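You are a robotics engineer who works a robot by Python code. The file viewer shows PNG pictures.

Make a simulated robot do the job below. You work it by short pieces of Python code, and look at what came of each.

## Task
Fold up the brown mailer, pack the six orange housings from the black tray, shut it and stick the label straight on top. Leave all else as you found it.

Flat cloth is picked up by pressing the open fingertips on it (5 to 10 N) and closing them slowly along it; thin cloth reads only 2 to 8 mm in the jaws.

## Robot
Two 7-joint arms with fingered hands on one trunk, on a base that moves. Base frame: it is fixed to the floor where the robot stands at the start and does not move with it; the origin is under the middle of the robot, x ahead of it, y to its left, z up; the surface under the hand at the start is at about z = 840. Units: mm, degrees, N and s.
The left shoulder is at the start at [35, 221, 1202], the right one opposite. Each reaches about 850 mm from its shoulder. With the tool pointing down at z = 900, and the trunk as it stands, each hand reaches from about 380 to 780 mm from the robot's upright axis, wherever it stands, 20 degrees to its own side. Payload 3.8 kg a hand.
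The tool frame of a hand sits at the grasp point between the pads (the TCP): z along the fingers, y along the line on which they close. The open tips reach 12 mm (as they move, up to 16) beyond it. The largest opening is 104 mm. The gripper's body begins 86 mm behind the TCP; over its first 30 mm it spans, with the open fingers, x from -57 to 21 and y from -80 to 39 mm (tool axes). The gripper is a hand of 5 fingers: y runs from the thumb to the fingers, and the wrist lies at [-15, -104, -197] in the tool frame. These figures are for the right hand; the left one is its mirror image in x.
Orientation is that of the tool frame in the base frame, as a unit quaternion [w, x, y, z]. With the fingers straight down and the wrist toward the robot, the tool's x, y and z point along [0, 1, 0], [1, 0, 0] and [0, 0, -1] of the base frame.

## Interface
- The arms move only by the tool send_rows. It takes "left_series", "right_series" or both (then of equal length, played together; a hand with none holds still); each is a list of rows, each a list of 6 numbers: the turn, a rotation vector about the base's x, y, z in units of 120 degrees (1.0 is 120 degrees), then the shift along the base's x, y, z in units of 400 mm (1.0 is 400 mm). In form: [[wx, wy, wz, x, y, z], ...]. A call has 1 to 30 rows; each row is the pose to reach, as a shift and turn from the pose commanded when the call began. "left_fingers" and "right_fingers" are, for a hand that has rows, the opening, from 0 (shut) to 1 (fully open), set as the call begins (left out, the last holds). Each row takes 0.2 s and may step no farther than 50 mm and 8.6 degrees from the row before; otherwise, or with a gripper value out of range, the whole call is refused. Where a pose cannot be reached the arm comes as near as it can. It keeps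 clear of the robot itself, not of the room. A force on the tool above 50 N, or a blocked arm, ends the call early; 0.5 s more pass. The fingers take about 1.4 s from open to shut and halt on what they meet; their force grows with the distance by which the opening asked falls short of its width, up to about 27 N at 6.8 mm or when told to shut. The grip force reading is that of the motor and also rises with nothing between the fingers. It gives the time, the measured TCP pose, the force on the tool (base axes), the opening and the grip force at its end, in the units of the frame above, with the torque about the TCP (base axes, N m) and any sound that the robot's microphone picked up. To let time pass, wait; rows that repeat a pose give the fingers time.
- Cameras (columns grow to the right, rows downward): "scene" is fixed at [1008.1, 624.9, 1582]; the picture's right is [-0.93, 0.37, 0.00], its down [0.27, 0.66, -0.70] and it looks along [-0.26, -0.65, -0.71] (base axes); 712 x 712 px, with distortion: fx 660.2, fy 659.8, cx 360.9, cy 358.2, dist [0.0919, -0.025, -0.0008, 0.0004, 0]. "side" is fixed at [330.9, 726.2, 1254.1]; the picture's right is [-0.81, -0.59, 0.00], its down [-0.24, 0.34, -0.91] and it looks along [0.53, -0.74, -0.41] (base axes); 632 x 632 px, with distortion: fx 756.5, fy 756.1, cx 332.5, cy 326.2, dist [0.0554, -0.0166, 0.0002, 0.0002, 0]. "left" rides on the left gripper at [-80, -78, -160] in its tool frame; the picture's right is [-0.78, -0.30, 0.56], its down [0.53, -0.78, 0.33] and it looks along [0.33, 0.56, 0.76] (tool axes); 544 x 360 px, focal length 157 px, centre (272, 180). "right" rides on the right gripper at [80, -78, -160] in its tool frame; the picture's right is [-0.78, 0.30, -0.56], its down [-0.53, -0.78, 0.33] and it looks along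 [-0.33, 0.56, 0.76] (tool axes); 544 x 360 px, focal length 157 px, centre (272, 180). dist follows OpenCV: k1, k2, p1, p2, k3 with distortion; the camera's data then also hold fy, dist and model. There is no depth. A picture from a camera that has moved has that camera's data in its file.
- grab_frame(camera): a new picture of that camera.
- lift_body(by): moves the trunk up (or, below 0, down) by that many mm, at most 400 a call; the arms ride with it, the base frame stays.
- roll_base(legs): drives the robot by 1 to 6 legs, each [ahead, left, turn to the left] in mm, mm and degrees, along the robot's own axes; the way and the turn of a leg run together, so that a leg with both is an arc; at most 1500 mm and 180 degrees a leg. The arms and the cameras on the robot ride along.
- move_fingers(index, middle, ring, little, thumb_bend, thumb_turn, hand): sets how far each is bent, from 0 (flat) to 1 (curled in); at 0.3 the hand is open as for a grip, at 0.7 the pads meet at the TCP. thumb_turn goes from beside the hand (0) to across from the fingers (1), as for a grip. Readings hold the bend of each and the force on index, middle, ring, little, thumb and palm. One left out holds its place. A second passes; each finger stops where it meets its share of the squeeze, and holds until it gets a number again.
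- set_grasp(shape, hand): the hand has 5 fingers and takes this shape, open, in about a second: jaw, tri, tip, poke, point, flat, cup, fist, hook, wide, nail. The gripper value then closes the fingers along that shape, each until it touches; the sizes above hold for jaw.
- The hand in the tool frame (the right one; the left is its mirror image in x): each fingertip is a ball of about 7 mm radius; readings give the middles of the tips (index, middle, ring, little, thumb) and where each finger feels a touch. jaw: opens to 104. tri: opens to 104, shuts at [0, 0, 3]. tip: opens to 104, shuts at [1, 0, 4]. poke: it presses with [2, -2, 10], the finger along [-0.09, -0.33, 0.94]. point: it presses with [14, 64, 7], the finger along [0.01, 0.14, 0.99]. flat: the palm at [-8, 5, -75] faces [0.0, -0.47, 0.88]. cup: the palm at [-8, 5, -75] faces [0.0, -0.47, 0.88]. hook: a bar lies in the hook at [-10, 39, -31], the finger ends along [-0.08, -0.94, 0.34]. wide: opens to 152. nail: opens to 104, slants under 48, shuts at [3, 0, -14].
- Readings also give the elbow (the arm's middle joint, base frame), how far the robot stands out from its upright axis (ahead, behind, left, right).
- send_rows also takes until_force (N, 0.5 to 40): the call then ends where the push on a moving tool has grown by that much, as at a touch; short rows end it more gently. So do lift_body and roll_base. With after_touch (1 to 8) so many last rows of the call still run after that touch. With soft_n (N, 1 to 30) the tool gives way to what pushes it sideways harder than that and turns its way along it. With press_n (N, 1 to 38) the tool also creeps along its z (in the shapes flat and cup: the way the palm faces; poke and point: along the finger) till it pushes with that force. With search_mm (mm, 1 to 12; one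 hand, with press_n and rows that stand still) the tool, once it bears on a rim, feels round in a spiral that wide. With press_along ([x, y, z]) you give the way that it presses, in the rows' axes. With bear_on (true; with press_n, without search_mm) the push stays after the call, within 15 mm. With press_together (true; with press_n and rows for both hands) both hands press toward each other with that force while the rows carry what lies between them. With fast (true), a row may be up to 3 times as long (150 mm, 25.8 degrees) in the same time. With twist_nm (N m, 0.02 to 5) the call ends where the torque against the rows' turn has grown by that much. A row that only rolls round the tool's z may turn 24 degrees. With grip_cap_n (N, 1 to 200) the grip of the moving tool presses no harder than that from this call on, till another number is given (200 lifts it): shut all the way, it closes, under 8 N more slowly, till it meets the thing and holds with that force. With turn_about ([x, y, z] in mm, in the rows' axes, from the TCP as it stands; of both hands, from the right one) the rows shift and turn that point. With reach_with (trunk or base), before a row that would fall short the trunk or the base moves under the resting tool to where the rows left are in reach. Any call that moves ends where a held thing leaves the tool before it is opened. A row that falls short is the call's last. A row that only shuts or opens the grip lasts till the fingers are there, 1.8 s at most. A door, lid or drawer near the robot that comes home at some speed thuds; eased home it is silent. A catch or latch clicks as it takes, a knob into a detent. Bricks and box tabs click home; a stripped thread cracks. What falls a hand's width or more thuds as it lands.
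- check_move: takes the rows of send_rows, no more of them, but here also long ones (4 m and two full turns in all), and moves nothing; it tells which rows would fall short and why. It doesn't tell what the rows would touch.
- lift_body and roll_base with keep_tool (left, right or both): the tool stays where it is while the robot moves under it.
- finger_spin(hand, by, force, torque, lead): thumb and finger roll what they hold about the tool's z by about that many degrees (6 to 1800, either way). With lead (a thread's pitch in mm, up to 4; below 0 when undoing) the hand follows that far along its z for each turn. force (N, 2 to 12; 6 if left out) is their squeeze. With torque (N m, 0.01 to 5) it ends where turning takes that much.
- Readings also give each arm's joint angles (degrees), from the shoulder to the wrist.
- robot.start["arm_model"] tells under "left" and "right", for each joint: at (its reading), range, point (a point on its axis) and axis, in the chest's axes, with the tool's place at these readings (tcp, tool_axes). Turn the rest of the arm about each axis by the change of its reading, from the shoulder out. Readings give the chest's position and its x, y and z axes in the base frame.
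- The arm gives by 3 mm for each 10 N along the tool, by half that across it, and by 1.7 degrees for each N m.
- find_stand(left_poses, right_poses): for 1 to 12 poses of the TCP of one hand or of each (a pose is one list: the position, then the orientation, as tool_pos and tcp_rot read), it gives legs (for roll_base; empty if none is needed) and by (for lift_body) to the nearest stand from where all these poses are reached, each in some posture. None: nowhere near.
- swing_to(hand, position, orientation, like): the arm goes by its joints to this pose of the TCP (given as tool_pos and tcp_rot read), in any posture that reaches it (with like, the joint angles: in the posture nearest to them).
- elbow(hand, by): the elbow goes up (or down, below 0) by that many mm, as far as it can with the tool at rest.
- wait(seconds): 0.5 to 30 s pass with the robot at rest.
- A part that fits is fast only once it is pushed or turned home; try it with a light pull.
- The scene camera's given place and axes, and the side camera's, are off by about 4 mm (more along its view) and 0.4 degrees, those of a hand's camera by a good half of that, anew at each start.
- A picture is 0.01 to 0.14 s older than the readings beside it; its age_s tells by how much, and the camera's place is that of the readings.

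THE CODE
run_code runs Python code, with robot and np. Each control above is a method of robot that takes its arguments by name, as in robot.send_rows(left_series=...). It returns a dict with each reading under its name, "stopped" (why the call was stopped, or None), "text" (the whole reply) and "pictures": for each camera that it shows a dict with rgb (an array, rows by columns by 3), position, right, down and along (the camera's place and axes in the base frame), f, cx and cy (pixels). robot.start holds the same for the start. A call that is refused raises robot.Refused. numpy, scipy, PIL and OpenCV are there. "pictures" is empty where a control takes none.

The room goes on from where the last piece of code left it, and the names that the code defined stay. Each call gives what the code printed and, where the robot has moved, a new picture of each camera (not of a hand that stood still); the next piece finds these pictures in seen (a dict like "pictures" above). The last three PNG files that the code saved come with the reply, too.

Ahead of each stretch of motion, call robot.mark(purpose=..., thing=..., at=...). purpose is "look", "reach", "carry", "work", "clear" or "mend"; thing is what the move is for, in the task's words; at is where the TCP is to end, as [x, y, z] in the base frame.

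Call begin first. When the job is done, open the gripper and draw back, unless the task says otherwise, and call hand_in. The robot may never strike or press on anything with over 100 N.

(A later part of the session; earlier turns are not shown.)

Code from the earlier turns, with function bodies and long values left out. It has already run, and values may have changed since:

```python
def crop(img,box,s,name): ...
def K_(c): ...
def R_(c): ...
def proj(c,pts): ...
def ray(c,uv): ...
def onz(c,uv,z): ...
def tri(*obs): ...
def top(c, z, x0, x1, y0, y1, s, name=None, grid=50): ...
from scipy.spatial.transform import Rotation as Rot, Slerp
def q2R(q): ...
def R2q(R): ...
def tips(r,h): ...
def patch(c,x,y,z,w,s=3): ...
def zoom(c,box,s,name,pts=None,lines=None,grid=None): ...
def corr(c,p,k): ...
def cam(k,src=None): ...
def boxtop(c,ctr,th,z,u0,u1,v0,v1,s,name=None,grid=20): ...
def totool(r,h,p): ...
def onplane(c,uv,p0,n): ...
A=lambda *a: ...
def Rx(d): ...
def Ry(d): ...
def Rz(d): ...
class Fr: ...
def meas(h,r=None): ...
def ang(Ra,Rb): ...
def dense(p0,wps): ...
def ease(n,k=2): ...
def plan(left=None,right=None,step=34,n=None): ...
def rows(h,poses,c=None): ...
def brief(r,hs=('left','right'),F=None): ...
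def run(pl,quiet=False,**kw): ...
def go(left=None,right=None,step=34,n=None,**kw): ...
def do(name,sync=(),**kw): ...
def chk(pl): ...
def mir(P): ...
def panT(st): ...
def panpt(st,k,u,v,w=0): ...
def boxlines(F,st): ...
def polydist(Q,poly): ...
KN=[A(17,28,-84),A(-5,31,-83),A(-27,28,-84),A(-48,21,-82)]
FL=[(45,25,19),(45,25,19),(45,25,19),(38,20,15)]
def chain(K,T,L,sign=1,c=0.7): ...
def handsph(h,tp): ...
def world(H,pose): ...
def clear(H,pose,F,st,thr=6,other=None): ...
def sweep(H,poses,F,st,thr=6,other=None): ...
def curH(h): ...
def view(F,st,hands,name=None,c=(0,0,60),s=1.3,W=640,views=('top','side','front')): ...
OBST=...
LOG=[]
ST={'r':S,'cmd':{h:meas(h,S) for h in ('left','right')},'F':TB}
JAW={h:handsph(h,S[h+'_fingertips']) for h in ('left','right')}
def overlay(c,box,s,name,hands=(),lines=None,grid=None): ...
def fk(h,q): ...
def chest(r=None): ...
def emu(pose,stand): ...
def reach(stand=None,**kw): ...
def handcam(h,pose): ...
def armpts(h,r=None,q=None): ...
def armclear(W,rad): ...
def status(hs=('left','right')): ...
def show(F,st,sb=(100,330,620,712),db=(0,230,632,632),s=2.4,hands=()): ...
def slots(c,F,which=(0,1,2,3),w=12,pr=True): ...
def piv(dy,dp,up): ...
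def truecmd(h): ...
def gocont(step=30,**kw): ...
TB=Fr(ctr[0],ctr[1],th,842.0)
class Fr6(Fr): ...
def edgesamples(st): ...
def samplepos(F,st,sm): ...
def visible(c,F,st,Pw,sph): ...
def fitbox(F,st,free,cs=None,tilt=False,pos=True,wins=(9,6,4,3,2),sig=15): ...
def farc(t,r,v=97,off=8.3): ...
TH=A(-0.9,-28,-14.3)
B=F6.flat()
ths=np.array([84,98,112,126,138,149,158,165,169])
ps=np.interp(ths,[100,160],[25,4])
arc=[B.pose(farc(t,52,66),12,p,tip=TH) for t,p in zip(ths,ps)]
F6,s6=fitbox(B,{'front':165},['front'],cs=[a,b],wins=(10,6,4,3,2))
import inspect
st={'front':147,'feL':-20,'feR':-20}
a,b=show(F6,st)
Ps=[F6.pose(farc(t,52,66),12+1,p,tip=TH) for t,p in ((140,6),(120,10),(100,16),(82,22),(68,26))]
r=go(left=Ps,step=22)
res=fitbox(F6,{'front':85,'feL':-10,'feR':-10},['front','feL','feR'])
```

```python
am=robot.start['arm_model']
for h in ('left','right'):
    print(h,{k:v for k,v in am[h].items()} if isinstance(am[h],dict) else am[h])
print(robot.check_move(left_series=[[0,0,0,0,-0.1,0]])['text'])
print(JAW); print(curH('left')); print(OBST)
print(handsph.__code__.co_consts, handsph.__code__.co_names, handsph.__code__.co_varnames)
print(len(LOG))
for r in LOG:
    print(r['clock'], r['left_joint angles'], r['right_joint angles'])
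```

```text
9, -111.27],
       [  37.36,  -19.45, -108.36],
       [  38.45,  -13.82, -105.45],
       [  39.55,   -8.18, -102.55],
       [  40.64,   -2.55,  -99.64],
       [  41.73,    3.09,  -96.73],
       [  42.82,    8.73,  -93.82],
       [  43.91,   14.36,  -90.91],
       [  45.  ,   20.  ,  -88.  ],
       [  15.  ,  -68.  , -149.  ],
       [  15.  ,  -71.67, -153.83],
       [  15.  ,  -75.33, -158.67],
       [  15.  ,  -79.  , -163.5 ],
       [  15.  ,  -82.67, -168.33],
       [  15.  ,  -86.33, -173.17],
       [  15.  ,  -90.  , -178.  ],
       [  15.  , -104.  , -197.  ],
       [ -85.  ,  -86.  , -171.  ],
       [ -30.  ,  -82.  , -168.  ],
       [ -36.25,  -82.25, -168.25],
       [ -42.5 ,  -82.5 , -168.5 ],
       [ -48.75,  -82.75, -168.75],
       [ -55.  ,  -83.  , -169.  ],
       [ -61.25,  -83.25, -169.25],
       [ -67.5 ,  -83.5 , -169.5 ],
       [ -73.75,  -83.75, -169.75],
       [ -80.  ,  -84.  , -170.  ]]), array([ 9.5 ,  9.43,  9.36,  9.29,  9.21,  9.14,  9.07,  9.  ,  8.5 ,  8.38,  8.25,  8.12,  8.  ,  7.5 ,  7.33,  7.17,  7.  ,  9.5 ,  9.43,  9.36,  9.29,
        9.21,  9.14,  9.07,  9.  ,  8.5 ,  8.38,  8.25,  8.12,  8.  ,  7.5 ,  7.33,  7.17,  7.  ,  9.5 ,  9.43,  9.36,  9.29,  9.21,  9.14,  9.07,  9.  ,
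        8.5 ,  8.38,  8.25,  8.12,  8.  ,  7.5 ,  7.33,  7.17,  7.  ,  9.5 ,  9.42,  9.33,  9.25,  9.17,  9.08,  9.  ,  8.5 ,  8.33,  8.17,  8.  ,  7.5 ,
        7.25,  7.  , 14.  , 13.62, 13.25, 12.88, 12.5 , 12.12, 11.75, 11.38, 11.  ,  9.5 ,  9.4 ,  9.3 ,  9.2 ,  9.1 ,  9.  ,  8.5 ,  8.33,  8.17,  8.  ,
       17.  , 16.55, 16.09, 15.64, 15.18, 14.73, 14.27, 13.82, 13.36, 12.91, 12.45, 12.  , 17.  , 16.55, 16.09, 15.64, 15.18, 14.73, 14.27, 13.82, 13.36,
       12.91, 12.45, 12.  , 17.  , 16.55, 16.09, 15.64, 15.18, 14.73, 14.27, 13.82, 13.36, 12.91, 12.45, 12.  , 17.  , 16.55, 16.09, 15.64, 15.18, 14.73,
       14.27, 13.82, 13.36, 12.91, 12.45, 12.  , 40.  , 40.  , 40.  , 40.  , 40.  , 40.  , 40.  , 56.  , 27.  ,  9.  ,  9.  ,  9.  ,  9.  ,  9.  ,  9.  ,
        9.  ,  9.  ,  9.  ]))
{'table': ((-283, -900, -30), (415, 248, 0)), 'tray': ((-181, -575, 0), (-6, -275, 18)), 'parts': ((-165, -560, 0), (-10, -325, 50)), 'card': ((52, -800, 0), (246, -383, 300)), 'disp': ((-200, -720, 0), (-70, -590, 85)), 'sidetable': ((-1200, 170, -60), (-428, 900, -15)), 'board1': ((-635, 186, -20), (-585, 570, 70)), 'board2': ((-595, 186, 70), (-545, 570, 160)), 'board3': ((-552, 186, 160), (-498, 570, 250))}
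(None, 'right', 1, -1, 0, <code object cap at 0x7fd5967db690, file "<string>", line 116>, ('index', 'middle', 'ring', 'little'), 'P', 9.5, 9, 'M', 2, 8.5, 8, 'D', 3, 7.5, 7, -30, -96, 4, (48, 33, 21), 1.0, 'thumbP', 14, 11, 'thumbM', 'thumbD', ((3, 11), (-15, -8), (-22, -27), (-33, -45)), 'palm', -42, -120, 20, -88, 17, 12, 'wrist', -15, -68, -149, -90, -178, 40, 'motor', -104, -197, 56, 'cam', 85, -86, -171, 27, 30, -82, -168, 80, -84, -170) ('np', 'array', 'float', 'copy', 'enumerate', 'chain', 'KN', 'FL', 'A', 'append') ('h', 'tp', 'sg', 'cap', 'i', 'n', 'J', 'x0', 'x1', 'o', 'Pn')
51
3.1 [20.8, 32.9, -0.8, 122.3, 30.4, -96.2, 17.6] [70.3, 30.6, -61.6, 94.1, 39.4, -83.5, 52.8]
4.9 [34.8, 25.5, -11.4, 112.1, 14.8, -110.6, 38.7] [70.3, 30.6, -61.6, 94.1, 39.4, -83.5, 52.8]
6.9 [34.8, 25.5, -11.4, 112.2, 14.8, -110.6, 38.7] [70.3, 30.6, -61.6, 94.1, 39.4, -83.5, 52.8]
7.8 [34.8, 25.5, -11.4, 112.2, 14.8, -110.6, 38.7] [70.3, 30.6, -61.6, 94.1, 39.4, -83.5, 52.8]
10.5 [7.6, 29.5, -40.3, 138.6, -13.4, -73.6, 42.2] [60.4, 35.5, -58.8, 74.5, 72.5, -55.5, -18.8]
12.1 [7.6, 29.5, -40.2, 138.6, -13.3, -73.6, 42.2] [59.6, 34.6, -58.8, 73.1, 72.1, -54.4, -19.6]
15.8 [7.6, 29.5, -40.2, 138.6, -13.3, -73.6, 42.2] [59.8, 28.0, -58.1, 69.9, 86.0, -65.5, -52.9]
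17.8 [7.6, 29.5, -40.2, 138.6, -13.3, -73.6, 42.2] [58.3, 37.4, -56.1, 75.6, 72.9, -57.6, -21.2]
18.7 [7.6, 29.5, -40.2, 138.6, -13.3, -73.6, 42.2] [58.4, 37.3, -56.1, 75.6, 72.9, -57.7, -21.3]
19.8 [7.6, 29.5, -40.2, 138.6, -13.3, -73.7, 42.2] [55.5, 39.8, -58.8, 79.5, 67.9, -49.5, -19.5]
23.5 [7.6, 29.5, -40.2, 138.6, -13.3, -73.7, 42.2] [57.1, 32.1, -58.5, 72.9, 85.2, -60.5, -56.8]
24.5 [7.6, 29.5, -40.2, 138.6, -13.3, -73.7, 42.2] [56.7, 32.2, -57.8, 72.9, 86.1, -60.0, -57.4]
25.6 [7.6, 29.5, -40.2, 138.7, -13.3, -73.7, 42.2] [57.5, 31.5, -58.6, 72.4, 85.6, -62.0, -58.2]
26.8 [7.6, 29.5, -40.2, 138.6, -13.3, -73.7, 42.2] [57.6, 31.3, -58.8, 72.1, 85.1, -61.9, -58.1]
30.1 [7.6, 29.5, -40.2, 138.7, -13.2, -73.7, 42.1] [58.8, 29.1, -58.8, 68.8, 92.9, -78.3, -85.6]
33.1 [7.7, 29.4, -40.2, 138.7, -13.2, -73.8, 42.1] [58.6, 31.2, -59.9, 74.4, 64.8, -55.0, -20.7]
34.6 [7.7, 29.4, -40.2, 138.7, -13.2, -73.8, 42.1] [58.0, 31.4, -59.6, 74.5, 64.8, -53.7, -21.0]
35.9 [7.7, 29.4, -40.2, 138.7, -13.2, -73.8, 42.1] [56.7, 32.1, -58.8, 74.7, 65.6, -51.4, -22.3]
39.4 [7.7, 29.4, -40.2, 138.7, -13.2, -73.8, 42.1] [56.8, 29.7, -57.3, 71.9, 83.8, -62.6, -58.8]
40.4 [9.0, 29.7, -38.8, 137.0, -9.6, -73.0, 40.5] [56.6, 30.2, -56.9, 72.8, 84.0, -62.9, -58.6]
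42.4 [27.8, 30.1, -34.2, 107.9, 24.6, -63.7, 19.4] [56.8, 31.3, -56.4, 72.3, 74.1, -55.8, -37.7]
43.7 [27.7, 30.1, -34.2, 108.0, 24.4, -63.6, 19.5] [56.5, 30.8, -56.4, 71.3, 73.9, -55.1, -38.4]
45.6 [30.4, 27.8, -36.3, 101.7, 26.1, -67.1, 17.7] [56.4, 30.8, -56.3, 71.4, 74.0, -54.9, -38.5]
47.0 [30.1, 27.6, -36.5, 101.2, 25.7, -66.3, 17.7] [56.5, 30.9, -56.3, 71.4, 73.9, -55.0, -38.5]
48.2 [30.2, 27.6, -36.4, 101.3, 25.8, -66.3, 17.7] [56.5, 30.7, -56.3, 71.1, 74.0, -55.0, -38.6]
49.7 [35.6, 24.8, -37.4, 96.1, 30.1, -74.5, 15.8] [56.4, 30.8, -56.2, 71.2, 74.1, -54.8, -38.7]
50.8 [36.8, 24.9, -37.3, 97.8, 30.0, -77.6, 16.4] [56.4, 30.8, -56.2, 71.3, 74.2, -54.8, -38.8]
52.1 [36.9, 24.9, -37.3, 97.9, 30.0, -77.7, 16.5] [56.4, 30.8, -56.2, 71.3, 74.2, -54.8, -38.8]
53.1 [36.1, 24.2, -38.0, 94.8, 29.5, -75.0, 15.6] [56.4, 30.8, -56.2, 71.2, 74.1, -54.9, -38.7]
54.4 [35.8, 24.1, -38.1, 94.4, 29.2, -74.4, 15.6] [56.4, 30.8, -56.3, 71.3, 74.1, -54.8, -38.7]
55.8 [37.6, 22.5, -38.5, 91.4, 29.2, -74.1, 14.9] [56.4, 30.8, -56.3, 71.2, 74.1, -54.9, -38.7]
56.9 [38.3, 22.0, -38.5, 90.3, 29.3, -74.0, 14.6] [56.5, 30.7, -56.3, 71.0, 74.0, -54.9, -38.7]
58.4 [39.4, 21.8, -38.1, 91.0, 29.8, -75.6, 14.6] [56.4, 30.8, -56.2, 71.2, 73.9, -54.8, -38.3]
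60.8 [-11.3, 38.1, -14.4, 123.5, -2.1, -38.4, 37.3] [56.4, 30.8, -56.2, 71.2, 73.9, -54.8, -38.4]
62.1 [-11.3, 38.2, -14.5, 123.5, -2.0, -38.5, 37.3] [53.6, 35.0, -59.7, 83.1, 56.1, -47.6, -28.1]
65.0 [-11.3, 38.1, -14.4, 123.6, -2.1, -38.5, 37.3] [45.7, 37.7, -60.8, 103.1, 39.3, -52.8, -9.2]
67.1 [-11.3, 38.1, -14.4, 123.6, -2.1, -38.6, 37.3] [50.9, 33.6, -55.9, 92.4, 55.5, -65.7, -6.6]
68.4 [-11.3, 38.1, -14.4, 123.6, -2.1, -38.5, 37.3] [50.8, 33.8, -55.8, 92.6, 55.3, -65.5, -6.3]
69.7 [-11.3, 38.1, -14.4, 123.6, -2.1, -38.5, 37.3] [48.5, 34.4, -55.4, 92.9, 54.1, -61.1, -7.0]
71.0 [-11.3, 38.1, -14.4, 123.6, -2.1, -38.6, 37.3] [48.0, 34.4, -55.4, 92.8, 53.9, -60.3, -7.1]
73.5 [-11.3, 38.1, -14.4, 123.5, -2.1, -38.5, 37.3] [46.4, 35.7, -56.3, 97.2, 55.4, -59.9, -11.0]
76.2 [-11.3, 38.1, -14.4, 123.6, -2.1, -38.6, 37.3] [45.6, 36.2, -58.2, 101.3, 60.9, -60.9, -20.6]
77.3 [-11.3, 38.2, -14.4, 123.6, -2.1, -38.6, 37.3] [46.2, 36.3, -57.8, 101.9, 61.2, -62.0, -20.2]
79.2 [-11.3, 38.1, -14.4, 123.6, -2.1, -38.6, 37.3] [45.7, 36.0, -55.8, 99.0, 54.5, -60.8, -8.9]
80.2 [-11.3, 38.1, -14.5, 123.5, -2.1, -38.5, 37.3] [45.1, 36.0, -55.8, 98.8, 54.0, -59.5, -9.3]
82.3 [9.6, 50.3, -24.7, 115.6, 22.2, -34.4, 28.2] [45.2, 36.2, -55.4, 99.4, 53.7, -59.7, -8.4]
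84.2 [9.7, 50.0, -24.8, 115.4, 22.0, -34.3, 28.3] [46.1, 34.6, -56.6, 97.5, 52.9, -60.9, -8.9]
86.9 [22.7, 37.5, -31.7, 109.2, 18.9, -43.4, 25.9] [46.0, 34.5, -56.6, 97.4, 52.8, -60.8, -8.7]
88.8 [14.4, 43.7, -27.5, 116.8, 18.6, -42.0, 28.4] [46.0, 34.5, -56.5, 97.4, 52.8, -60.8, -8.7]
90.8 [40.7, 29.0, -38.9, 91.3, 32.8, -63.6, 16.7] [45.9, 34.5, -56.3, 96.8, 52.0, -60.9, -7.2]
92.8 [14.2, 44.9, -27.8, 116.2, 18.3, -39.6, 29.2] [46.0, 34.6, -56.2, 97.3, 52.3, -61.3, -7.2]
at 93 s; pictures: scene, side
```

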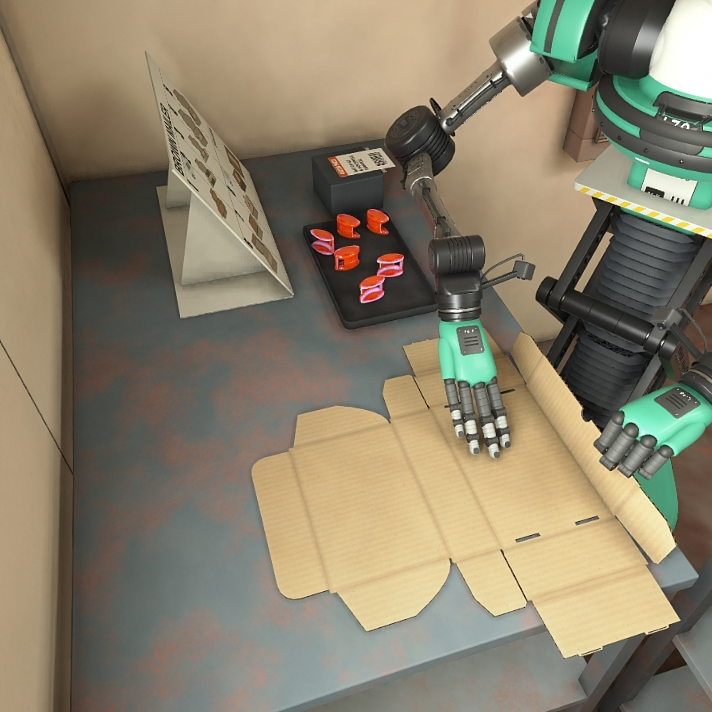

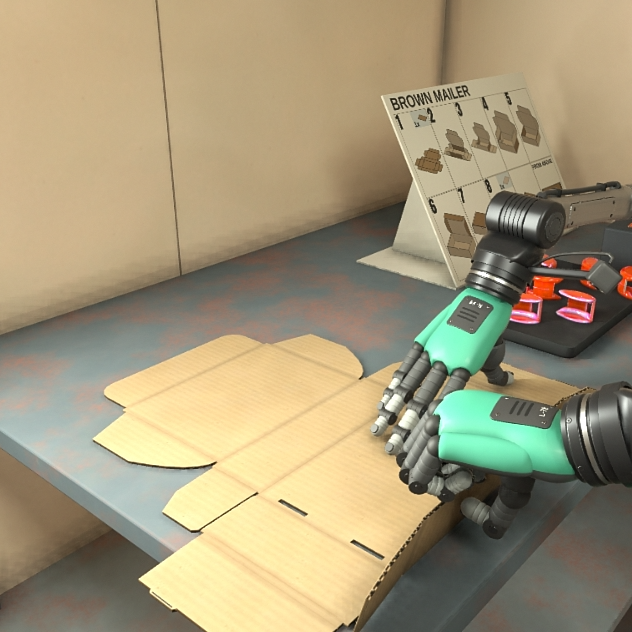

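```python
for h in ('left','right'):
    print(h,am[h])
print(robot.check_move(left_series=[[0,0,0,0,-0.1,0]])['text'])
print(JAW); print(KN,FL)
H=curH('left'); print(type(H),[type(x) for x in H])
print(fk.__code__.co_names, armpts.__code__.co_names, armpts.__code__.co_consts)
print(fk('left',ST['r']['left_joint angles']))
W,rad=armpts('left'); print(len(W), rad)
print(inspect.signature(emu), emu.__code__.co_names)
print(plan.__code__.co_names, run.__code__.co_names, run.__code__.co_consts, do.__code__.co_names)
```

```text
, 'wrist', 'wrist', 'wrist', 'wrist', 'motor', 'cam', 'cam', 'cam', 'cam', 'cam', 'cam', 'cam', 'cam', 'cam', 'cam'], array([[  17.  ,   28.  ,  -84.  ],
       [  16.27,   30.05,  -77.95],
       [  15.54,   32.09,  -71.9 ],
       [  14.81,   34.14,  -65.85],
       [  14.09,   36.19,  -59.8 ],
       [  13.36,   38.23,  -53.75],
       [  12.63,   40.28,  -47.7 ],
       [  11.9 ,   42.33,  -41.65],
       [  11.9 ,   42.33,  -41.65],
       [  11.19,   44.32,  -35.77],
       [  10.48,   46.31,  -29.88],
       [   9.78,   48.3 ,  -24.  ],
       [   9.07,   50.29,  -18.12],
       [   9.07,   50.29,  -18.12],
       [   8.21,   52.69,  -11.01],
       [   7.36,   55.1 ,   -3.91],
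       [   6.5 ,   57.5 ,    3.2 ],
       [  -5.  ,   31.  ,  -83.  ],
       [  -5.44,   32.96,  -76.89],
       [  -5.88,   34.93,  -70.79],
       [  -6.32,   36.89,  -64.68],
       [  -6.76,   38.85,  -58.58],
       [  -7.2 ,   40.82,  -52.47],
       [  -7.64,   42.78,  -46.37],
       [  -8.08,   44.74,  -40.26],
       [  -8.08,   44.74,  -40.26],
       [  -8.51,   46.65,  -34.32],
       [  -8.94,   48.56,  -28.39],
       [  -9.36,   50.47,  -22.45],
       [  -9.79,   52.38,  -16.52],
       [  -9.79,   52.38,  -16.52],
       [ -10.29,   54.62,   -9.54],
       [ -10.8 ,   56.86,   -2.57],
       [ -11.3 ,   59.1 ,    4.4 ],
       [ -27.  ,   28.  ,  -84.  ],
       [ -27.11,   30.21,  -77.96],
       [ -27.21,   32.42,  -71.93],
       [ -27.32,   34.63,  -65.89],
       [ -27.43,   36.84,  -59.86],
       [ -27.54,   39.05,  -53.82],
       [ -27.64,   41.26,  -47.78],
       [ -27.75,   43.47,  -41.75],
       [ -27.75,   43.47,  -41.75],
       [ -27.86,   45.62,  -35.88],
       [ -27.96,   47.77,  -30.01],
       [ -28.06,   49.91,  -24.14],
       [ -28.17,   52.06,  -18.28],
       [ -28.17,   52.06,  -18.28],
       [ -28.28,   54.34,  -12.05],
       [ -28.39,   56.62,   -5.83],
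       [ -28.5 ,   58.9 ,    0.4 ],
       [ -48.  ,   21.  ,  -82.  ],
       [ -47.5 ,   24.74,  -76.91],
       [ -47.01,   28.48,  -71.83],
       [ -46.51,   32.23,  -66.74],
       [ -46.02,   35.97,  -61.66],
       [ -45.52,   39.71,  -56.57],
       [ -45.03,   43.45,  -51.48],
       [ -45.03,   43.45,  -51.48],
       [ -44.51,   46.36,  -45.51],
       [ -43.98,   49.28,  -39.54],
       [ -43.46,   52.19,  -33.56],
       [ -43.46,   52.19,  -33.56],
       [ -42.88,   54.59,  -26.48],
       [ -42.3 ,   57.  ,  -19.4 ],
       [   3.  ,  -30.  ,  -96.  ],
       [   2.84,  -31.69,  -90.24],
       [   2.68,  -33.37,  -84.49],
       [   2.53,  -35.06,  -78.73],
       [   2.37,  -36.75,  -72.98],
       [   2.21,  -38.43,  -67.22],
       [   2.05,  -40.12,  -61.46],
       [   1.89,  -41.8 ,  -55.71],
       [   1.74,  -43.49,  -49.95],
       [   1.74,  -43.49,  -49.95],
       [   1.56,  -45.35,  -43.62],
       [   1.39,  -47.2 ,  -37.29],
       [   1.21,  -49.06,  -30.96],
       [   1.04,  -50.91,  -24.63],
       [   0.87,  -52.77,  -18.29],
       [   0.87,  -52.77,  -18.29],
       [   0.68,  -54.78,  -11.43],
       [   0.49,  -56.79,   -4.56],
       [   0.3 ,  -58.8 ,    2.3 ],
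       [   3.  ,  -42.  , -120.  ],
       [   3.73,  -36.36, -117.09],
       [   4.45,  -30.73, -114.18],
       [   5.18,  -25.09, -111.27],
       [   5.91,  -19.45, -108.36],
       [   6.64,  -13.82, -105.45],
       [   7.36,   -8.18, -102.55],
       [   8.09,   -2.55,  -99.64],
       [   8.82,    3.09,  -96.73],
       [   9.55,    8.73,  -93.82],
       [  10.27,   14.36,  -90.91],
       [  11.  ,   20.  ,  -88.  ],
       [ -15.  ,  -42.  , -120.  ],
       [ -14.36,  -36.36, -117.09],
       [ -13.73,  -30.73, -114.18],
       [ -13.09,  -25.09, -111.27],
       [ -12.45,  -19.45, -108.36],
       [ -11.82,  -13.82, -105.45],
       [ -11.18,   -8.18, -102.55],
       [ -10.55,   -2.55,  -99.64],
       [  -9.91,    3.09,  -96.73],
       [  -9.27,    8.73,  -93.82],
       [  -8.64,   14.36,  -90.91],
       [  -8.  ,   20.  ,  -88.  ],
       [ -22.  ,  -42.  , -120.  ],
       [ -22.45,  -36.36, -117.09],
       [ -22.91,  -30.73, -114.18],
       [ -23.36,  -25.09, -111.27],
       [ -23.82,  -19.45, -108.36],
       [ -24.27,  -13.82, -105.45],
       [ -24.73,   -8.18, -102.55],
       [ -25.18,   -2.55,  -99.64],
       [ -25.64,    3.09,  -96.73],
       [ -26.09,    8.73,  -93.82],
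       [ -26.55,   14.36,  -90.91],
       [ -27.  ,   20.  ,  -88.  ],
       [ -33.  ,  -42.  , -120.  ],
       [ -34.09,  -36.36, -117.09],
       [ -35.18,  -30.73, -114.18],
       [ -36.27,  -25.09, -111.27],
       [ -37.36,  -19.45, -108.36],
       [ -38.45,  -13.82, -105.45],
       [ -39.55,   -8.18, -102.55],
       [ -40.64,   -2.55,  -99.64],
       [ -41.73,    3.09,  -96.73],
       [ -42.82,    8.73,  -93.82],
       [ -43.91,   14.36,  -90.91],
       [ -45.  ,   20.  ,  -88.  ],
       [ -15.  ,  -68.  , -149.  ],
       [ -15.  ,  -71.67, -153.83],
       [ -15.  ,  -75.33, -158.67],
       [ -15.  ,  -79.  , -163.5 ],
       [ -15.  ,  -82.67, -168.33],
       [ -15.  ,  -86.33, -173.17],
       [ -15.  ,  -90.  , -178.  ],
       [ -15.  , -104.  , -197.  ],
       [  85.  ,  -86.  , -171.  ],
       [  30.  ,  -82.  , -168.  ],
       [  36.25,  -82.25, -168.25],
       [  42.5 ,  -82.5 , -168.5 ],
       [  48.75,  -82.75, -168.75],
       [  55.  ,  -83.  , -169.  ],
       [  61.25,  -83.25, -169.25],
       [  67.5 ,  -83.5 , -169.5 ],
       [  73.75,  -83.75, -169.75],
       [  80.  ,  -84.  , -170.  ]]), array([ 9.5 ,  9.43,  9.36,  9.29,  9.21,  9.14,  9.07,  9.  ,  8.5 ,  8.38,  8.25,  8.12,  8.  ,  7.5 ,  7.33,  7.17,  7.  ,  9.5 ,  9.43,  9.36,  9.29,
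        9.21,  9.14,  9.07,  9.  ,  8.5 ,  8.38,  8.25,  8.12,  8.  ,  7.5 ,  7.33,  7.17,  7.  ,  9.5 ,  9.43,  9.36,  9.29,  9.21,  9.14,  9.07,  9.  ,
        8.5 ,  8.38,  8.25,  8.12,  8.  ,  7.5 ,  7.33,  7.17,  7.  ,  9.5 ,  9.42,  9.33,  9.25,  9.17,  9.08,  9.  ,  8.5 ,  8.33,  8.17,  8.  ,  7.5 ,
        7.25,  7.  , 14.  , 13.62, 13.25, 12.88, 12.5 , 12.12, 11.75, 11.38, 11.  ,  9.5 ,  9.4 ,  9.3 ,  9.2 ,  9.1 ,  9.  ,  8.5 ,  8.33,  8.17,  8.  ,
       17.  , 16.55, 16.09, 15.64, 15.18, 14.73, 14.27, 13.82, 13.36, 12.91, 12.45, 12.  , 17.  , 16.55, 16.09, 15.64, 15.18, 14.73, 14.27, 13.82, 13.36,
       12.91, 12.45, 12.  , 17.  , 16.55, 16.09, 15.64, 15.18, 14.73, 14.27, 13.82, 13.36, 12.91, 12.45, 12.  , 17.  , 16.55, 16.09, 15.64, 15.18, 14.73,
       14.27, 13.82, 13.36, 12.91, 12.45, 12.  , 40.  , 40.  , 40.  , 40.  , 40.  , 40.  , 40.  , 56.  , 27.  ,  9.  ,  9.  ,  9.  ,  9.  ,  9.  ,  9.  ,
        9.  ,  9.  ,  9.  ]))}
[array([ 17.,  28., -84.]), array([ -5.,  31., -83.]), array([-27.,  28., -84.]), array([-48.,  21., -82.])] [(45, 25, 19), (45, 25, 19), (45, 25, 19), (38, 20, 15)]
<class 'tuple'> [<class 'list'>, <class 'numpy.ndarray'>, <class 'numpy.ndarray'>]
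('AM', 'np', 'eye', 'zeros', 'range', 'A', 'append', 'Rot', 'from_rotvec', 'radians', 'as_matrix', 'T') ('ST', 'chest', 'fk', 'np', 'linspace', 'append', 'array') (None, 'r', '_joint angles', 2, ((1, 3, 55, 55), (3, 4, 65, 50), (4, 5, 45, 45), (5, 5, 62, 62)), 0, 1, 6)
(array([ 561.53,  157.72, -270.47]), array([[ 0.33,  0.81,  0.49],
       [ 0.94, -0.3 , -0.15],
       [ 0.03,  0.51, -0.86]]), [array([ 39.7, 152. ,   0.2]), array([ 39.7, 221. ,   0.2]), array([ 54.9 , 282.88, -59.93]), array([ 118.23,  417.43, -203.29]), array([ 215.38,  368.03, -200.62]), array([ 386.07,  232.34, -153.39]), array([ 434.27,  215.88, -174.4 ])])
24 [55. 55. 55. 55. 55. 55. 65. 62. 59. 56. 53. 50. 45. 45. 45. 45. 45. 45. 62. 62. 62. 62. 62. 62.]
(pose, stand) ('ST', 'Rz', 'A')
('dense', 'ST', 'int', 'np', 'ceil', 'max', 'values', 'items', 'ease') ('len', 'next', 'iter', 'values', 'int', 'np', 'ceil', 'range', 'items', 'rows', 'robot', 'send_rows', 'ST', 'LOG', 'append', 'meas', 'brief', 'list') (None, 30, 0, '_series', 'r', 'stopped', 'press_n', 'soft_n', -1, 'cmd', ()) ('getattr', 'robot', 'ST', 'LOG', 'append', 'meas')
at 93 s; pictures: scene, side
```

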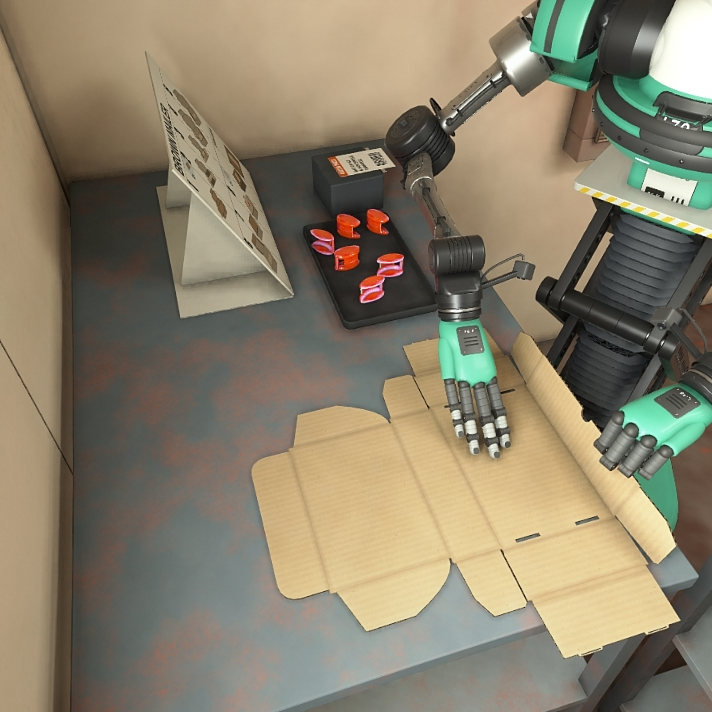

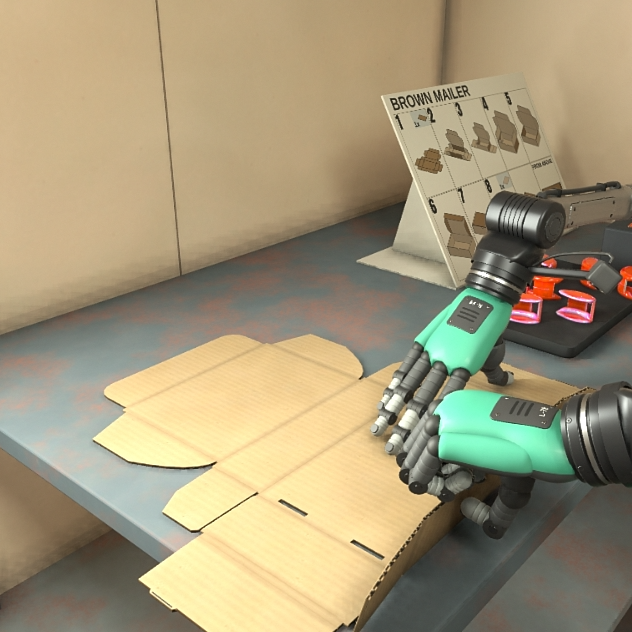

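```python
for h in ('left','right'):
    print(h,str(am[h])[:1500])
print(robot.check_move(left_series=[[0,0,0,0,-0.1,0]])['text'])
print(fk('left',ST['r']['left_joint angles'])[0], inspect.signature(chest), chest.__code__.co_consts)
print(TB.inv(A(ST['r']['left_elbow'])), TB.inv(A(ST['r']['right_elbow'])))
print(armclear(*armpts('left')))
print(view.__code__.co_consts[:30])
```

```text
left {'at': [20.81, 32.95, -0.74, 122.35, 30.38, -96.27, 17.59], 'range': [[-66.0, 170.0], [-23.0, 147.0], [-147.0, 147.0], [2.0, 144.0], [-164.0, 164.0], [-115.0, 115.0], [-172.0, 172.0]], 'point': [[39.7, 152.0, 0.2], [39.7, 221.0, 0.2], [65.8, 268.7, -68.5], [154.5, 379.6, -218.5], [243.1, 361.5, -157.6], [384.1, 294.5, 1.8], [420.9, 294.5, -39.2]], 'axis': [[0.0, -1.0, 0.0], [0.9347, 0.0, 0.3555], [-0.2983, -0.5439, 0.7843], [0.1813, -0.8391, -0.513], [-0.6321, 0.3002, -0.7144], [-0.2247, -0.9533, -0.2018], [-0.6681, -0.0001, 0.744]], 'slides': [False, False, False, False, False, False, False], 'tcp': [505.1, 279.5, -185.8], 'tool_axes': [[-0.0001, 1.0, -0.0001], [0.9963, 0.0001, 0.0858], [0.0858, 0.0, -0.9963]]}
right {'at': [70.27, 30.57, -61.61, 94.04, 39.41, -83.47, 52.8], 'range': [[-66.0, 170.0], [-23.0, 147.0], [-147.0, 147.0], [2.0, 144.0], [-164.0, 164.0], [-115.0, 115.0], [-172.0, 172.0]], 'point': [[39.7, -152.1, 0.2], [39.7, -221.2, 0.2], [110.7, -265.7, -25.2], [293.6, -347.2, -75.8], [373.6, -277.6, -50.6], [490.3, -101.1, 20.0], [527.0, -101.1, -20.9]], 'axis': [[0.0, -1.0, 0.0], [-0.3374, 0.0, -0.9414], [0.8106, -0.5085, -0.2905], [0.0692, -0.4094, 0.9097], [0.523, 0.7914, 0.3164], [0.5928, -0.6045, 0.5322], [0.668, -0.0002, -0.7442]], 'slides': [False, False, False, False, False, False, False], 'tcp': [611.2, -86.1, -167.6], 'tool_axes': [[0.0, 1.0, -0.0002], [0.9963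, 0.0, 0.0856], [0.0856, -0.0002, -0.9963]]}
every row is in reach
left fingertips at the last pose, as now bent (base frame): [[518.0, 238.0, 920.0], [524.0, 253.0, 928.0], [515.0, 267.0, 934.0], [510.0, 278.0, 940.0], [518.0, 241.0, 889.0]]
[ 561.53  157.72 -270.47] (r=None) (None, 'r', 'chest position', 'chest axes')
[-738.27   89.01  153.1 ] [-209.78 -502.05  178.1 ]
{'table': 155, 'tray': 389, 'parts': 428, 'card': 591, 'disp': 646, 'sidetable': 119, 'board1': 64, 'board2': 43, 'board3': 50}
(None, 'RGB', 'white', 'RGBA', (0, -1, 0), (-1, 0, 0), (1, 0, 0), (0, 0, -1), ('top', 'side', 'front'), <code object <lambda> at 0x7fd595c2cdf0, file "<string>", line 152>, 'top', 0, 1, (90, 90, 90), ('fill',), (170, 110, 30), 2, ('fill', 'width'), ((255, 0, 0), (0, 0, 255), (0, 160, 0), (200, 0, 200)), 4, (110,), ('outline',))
at 93 s; pictures: scene, side
```

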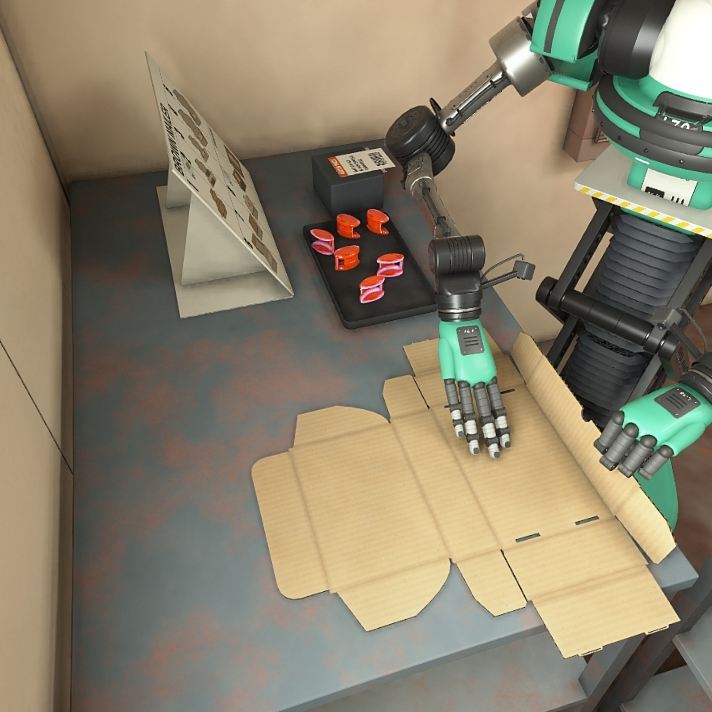

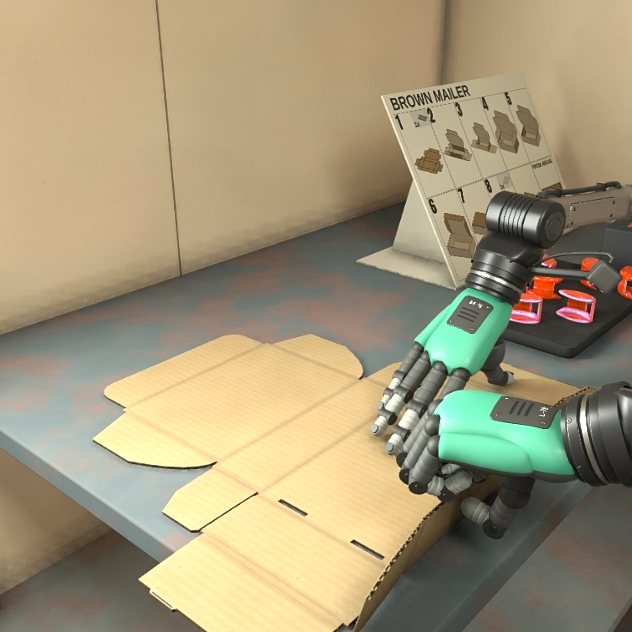

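```python
def fkj(h,q):
    m=am[h]; R=np.eye(3); t=np.zeros(3); P=[];Ax=[]
    for i in range(7):
        p=R@A(m['point'][i])+t; a=R@A(m['axis'][i]); a=a/np.linalg.norm(a); P.append(p);Ax.append(a)
        dR=Rot.from_rotvec(a*np.radians(q[i]-m['at'][i])).as_matrix(); R=dR@R; t=dR@(t-p)+p
    tcp=R@A(m['tcp'])+t; TR=R@A(m['tool_axes']).T
    J=np.array([np.r_[np.cross(a,tcp-p)/1000,a] for p,a in zip(P,Ax)]).T
    return tcp,TR,J
print(fkj('left',ST['r']['left_joint angles'])[:2])
def iktrack(h,q0,poses,r=None,k=0.0,qp=None,n=8,Wt=None):
    r=r or ST['r']; cp=A(r['chest position']); cR=A(r['chest axes']).T
    q=A(q0).astype(float); out=[]
    for (p,R) in poses:
        p0,R0,_=fkj(h,q); pt=cR.T@(p-cp); Rt=cR.T@R
        rv=Rot.from_matrix(Rt@R0.T).as_rotvec(); m=int(max(2,np.linalg.norm(pt-p0)/10,np.degrees(np.linalg.norm(rv))/2))
        for s in np.r_[np.linspace(0,1,m+1)[1:],1,1]:
            pp=p0+s*(pt-p0); RR=Rot.from_rotvec(s*rv).as_matrix()@R0
            c,Rc,J=fkj(h,q); e=np.r_[(pp-c)/1000,Rot.from_matrix(RR@Rc.T).as_rotvec()]
            Wi=np.eye(7) if Wt is None else np.diag(Wt)
            Jp=Wi@J.T@np.linalg.inv(J@Wi@J.T+1e-5*np.eye(6)); dq=np.degrees(Jp@e)
            if k: dq+=(np.eye(7)-Jp@J)@(k*(A(qp)-q))
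            q=q+dq
        out.append(q.copy())
    return out
for h in ('left','right'):
  for i in range(1,len(LOG)):
    a_,b_=LOG[i-1],LOG[i]
    if np.abs(A(a_[h+'_joint angles'])-A(b_[h+'_joint angles'])).max()>8:
        q=iktrack(h,a_[h+'_joint angles'],[meas(h,b_)],r=b_)[0]
        print(h,b_['clock'],np.round(q-A(b_[h+'_joint angles']),0))
```

```text
(array([ 561.53,  157.71, -270.47]), array([[ 0.33,  0.81,  0.49],
       [ 0.94, -0.3 , -0.15],
       [ 0.03,  0.51, -0.86]]))
left 4.9 [ 0. -0. -0. -0.  0.  0. -0.]
left 10.5 [ 0. -0. -0. -0.  0.  0.  0.]
left 42.4 [ 0.  0. -1. -0. -0.  0.  0.]
left 49.7 [-0.  0.  0.  0.  0.  0.  0.]
left 60.8 [ 1.  3. -2. -0. -1.  0.  4.]
left 82.3 [-0. -1.  1. -0.  0. -0. -1.]
left 86.9 [ 0.  0. -0.  0.  0. -0.  0.]
left 88.8 [ 0.  0. -0. -0.  0.  0.  0.]
left 90.8 [ 0.  0. -0.  0.  0.  0.  0.]
left 92.8 [-1. -1.  1. -0.  0. -0. -1.]
right 10.5 [ 1.  0. -2. -0.  1.  1.  0.]
right 15.8 [ 0.  0. -1.  0.  1.  1.  0.]
right 17.8 [ 1. -0. -1. -0.  0.  1.  0.]
right 19.8 [-1. -1.  2. -0. -1. -1. -0.]
right 23.5 [ 1.  0. -1. -0.  1.  0. -0.]
right 30.1 [ 0.  0. -1. -0.  1.  1. -0.]
right 33.1 [ 0.  0. -0. -0.  0.  0. -0.]
right 39.4 [ 0.  0. -1.  0.  1.  1.  0.]
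right 42.4 [ 0.  0. -0. -0.  1.  0. -0.]
right 62.1 [ 0. -0. -0. -0.  0.  0.  0.]
right 65.0 [ 1.  0. -1. -0.  0.  0.  0.]
right 67.1 [ 1.  0. -1. -0.  0.  0.  0.]
right 76.2 [ 0. -0. -0. -1.  0.  0. -0.]
right 79.2 [-0.  0. -0.  0. -0.  0.  0.]
at 93 s; pictures: none, as the robot has not moved
```

```python
RNG=A(am['left']['range'])
def pred(h,poses,q0=None,thr=60,pr=True):
    q=A(ST['r'][h+'_joint angles']) if q0 is None else A(q0); qs=iktrack(h,q,poses); mn={}
    for qq in qs:
        for k,v in armclear(*armpts(h,q=qq)).items(): mn[k]=min(mn.get(k,999),v)
    mg=np.min([np.minimum(qq-RNG[:,0],RNG[:,1]-qq) for qq in qs],0)
    if pr: print(' ',h,'q_end',np.round(qs[-1]).astype(int).tolist(),'margin',np.round(mg).astype(int).tolist(),{k:v for k,v in mn.items() if v<thr})
    return qs[-1]
B=F6.flat() if hasattr(F6,'flat') else F6
ST['F']=B
IT=A((12,97,-25.)); MTL=A((11,105,-19.))
def barc(t,r,v,off=8.5):
    t=np.radians(t); return (76.5+r*np.cos(t)+off*np.sin(t),v,1.0+r*np.sin(t)-off*np.cos(t))
st={'front':75.7,'feL':-7.9,'feR':-6.7}
print(B.inv(meas('right')[0]))
L1=[B.pose((-78,62,70),9,22),B.pose((-92,30,82),0,14)]
L2=[B.pose((-86.2,25,40),0,14)]
R1=[B.pose((5,-45,45),86,0,tip=IT),B.pose((95,-140,65),86,2,tip=IT)]
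R2=[B.pose((160,-172,30),86,4,tip=IT),B.pose((168,-172,16),86,5,tip=IT)]
ql=pred('left',L1+L2); qr=pred('right',R1+R2)
HOLD=B.pose((20,40,7),8,8,tip=MTL)
pred('left',[HOLD],ql)
SW=[B.pose(barc(t,100,-122),86,6,tip=IT) for t in (15,30,45,60,75,90,105,120,135,147)]
pred('right',SW,qr)
reach(left=L1+L2+[HOLD]); reach(right=R1+R2+SW)
HR=handsph('right',[(12,97,-25),(-8.8,-3.3,-47.4),(-26,-7.2,-55.1),(-35.7,-7.7,-62.2),(50,10,-70)])
HL=handsph('left',[(-12,97,-25),(11,105,-19),(33,98,-24),(46,78,-38),(-1,-83,-16)])
for t,p in zip((15,30,45,60,75,90,105,120,135,147),SW):
    s2=dict(st,back=t); print(t,clear(HR,p,B,s2,thr=8), clear(HL,HOLD,B,s2,thr=8) if t>110 else '')
view(B,dict(st,back=147),[(HL,HOLD),(HR,SW[-1])],'v.png')
```

```text
[  16.03 -125.38  -14.5 ]
  left q_end [25, 49, -37, 117, 40, -49, 16] margin [86, 72, 110, 23, 120, 62, 147] {'board2': 21, 'board3': 25}
  right q_end [41, 49, -41, 79, 88, -55, -48] margin [107, 63, 95, 40, 76, 53, 124] {'card': -22, 'disp': 52}
  left q_end [24, 40, -41, 110, 26, -54, 24] margin [90, 63, 106, 34, 138, 61, 148] {'board2': 47, 'board3': 58}
  right q_end [33, 58, -46, 118, 65, -49, -8] margin [99, 64, 101, 26, 79, 57, 125] {'card': 18}
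every row is in reach
left fingertips at the last pose, as now bent (base frame): [[519.0, 224.0, 856.0], [528.0, 237.0, 862.0], [523.0, 253.0, 869.0], [520.0, 264.0, 876.0], [509.0, 226.0, 827.0]]
every row is in reach
right fingertips at the last pose, as now bent (base frame): [[602.0, 83.0, 886.0], [625.0, 93.0, 885.0], [650.0, 80.0, 887.0], [659.0, 54.0, 895.0], [589.0, -99.0, 867.0]]
15 {('indexM', 'flR'): -5.3, ('indexD', 'flR'): -7.9} 
30 {('indexM', 'flR'): -5.9, ('indexD', 'flR'): -7.4} 
45 {('indexP', 'flR'): 4.6, ('indexM', 'flR'): -7.3, ('indexD', 'flR'): -6.8} 
60 {('indexP', 'flR'): -0.5, ('indexM', 'flR'): -8.4, ('indexD', 'flR'): -7.9} 
75 {('indexP', 'flR'): -6.6, ('indexM', 'flR'): -9.1, ('indexD', 'flR'): -5.3} 
90 {('indexP', 'flR'): -6.6, ('indexM', 'flR'): -6.1, ('indexD', 'flR'): -2.2} 
105 {('indexP', 'flR'): 0.4, ('indexM', 'flR'): 0.4, ('indexD', 'flR'): 0.6} 
120 {('indexP', 'flR'): 7.2, ('indexM', 'flR'): 3.5, ('indexD', 'flR'): 0.7} {('indexD', 'base'): 3.0, ('middleD', 'base'): -1.8, ('ringD', 'base'): 2.2, ('littleP', 'front'): 3.9, ('palm', 'front'): -7.7, ('indexD', 'table'): 4.8, ('middleD', 'table'): 0.0, ('ringD', 'table'): 4.0}
135 {('indexM', 'flR'): 6.4, ('indexD', 'flR'): 0.7} {('indexD', 'base'): 3.0, ('middleD', 'base'): -1.8, ('ringD', 'base'): 2.2, ('littleP', 'front'): 3.9, ('palm', 'front'): -7.7, ('indexD', 'table'): 4.8, ('middleD', 'table'): 0.0, ('ringD', 'table'): 4.0}
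147 {('indexD', 'flR'): 0.7} {('indexD', 'base'): 3.0, ('middleD', 'base'): -1.8, ('ringD', 'base'): 2.2, ('littleP', 'front'): 3.9, ('palm', 'front'): -7.7, ('wrist', 'tuck'): -2.4, ('motor', 'tuck'): 3.5, ('cam', 'tuck'): 2.3, ('indexD', 'table'): 4.8, ('middleD', 'table'): 0.0, ('ringD', 'table'): 4.0}
at 93 s; pictures: scene, side, v.png
```

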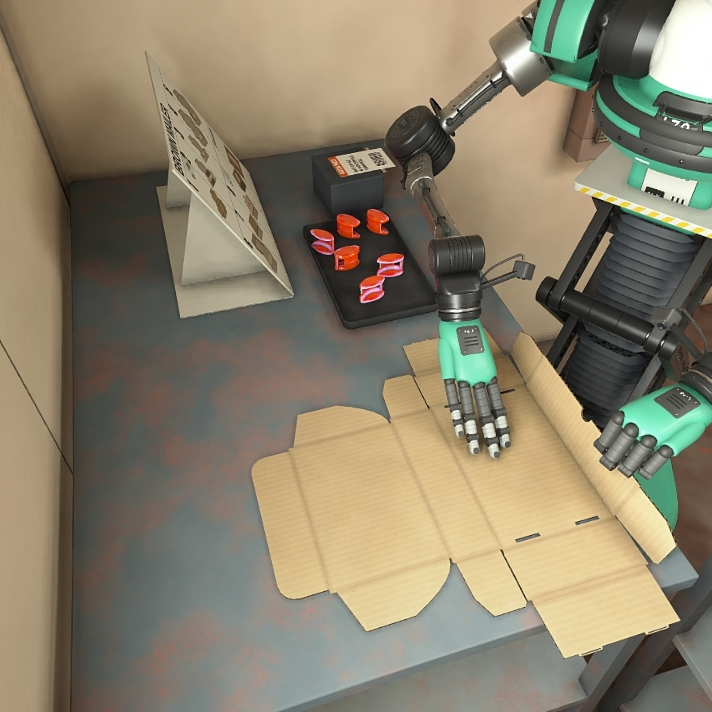

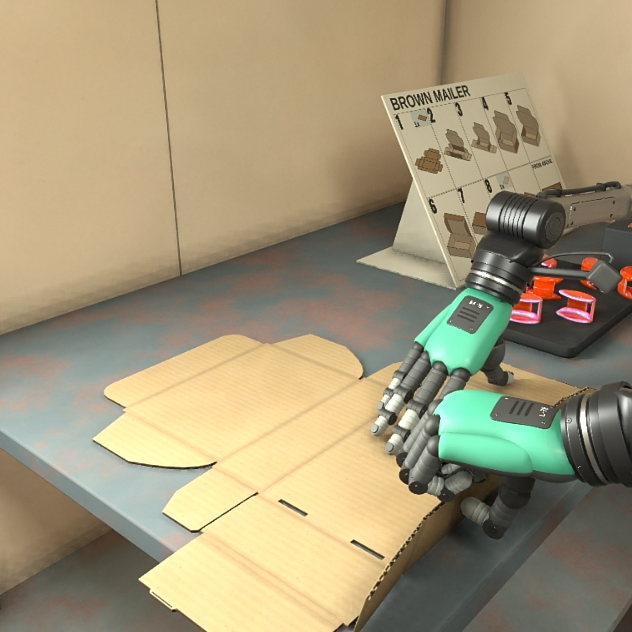

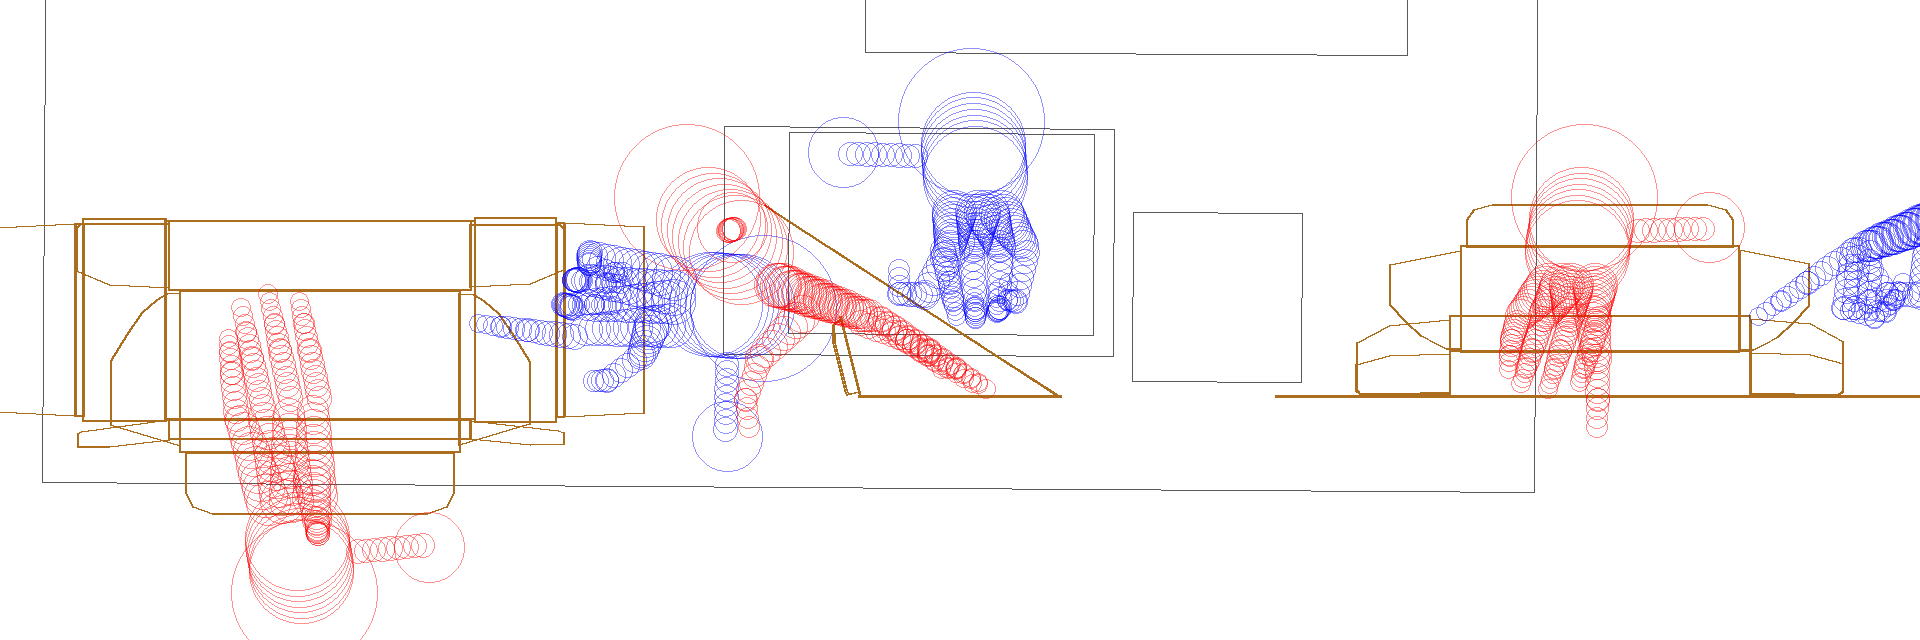

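```python
L1=[B.pose((-76,64,66),10,20),B.pose((-88,32,76),4,9)]
R1=[B.pose((3,-36,40),86,0,tip=IT),B.pose((70,-115,62),80,1,tip=IT)]
ql=pred('left',L1); qr=pred('right',R1)
print(sweep(curH('left'),[ST['cmd']['left']]+L1,B,st,thr=4)); print(sweep(curH('right'),R1,B,st,thr=4))
robot.mark(purpose='reach',thing='front wall and lid of the mailer',at=list(map(float,L1[-1][0])))
r=go(left=L1,right=R1,step=34)
r=do('set_grasp',shape='jaw',hand='left'); 
r=do('move_fingers',index=0,middle=0.95,ring=0.95,little=0.95,thumb_bend=0.3,thumb_turn=0.0,hand='right')
print(r['right_fingertips'],r['right_bend'],r['left_fingertips']); status()
```

```text
left q_end [31, 47, -35, 119, 41, -62, 19] margin [88, 70, 112, 25, 123, 53, 147] {'board2': 20, 'board3': 24}
  right q_end [41, 52, -45, 107, 66, -58, -8] margin [107, 61, 94, 37, 98, 54, 164] {'disp': 53}
near: {}
{}
near: {}
{}
t 93.7 stopped: stopped in row 3 (right hand): the held thing left the tool; the commanded pose is now the measured one
  left tcp [-73.52  70.95  55.4 ] err [0. 0. 0.] 0.0deg F [ 0.74 -0.54 -0.1 ] gap 15.3 ff [0.0, 0.1, 0.0, 0.1, 0.1, 0.0] elb [-571.   70.  158.]
  right tcp [   9.52 -134.51   -6.5 ] err [0. 0. 0.] 0.0deg F [-0.41  0.07  0.2 ] gap 167.1 ff [0.0, 0.1, 0.1, 0.0, 0.1, 0.1] elb [ -55. -554.  179.]
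   left joints allow a turn about the tool's z of : [210.0, -130.0]
   right joints allow a turn about the tool's z of : [120.0, -160.0]
   stops so far : 2
   stopped in row 3 (right hand) : the held thing left the tool; the commanded pose is now the measured one
[[12.1, 96.8, -25.0], [-10.9, 91.8, -4.9], [-39.5, 67.2, -2.5], [-52.1, 34.2, -10.9], [9.7, -51.2, 3.2]] [0.0, 0.1, 0.23, 0.48, 0.0, 1.0] [[-6.9, 54.3, 3.7], [11.1, 59.8, 4.2], [28.6, 59.2, -0.1], [42.3, 53.9, -17.9], [0.0, -58.6, 2.0]]
  left q [17.9, 46.7, -29.3, 117.2, 23.8, -43.8, 27.4] {'board1': 66, 'board2': 32, 'board3': 42}
  right q [45.7, 36.8, -54.1, 101.0, 55.6, -63.3, -5.8] {'disp': 59}
at 96 s; pictures: scene, right, left, side
```

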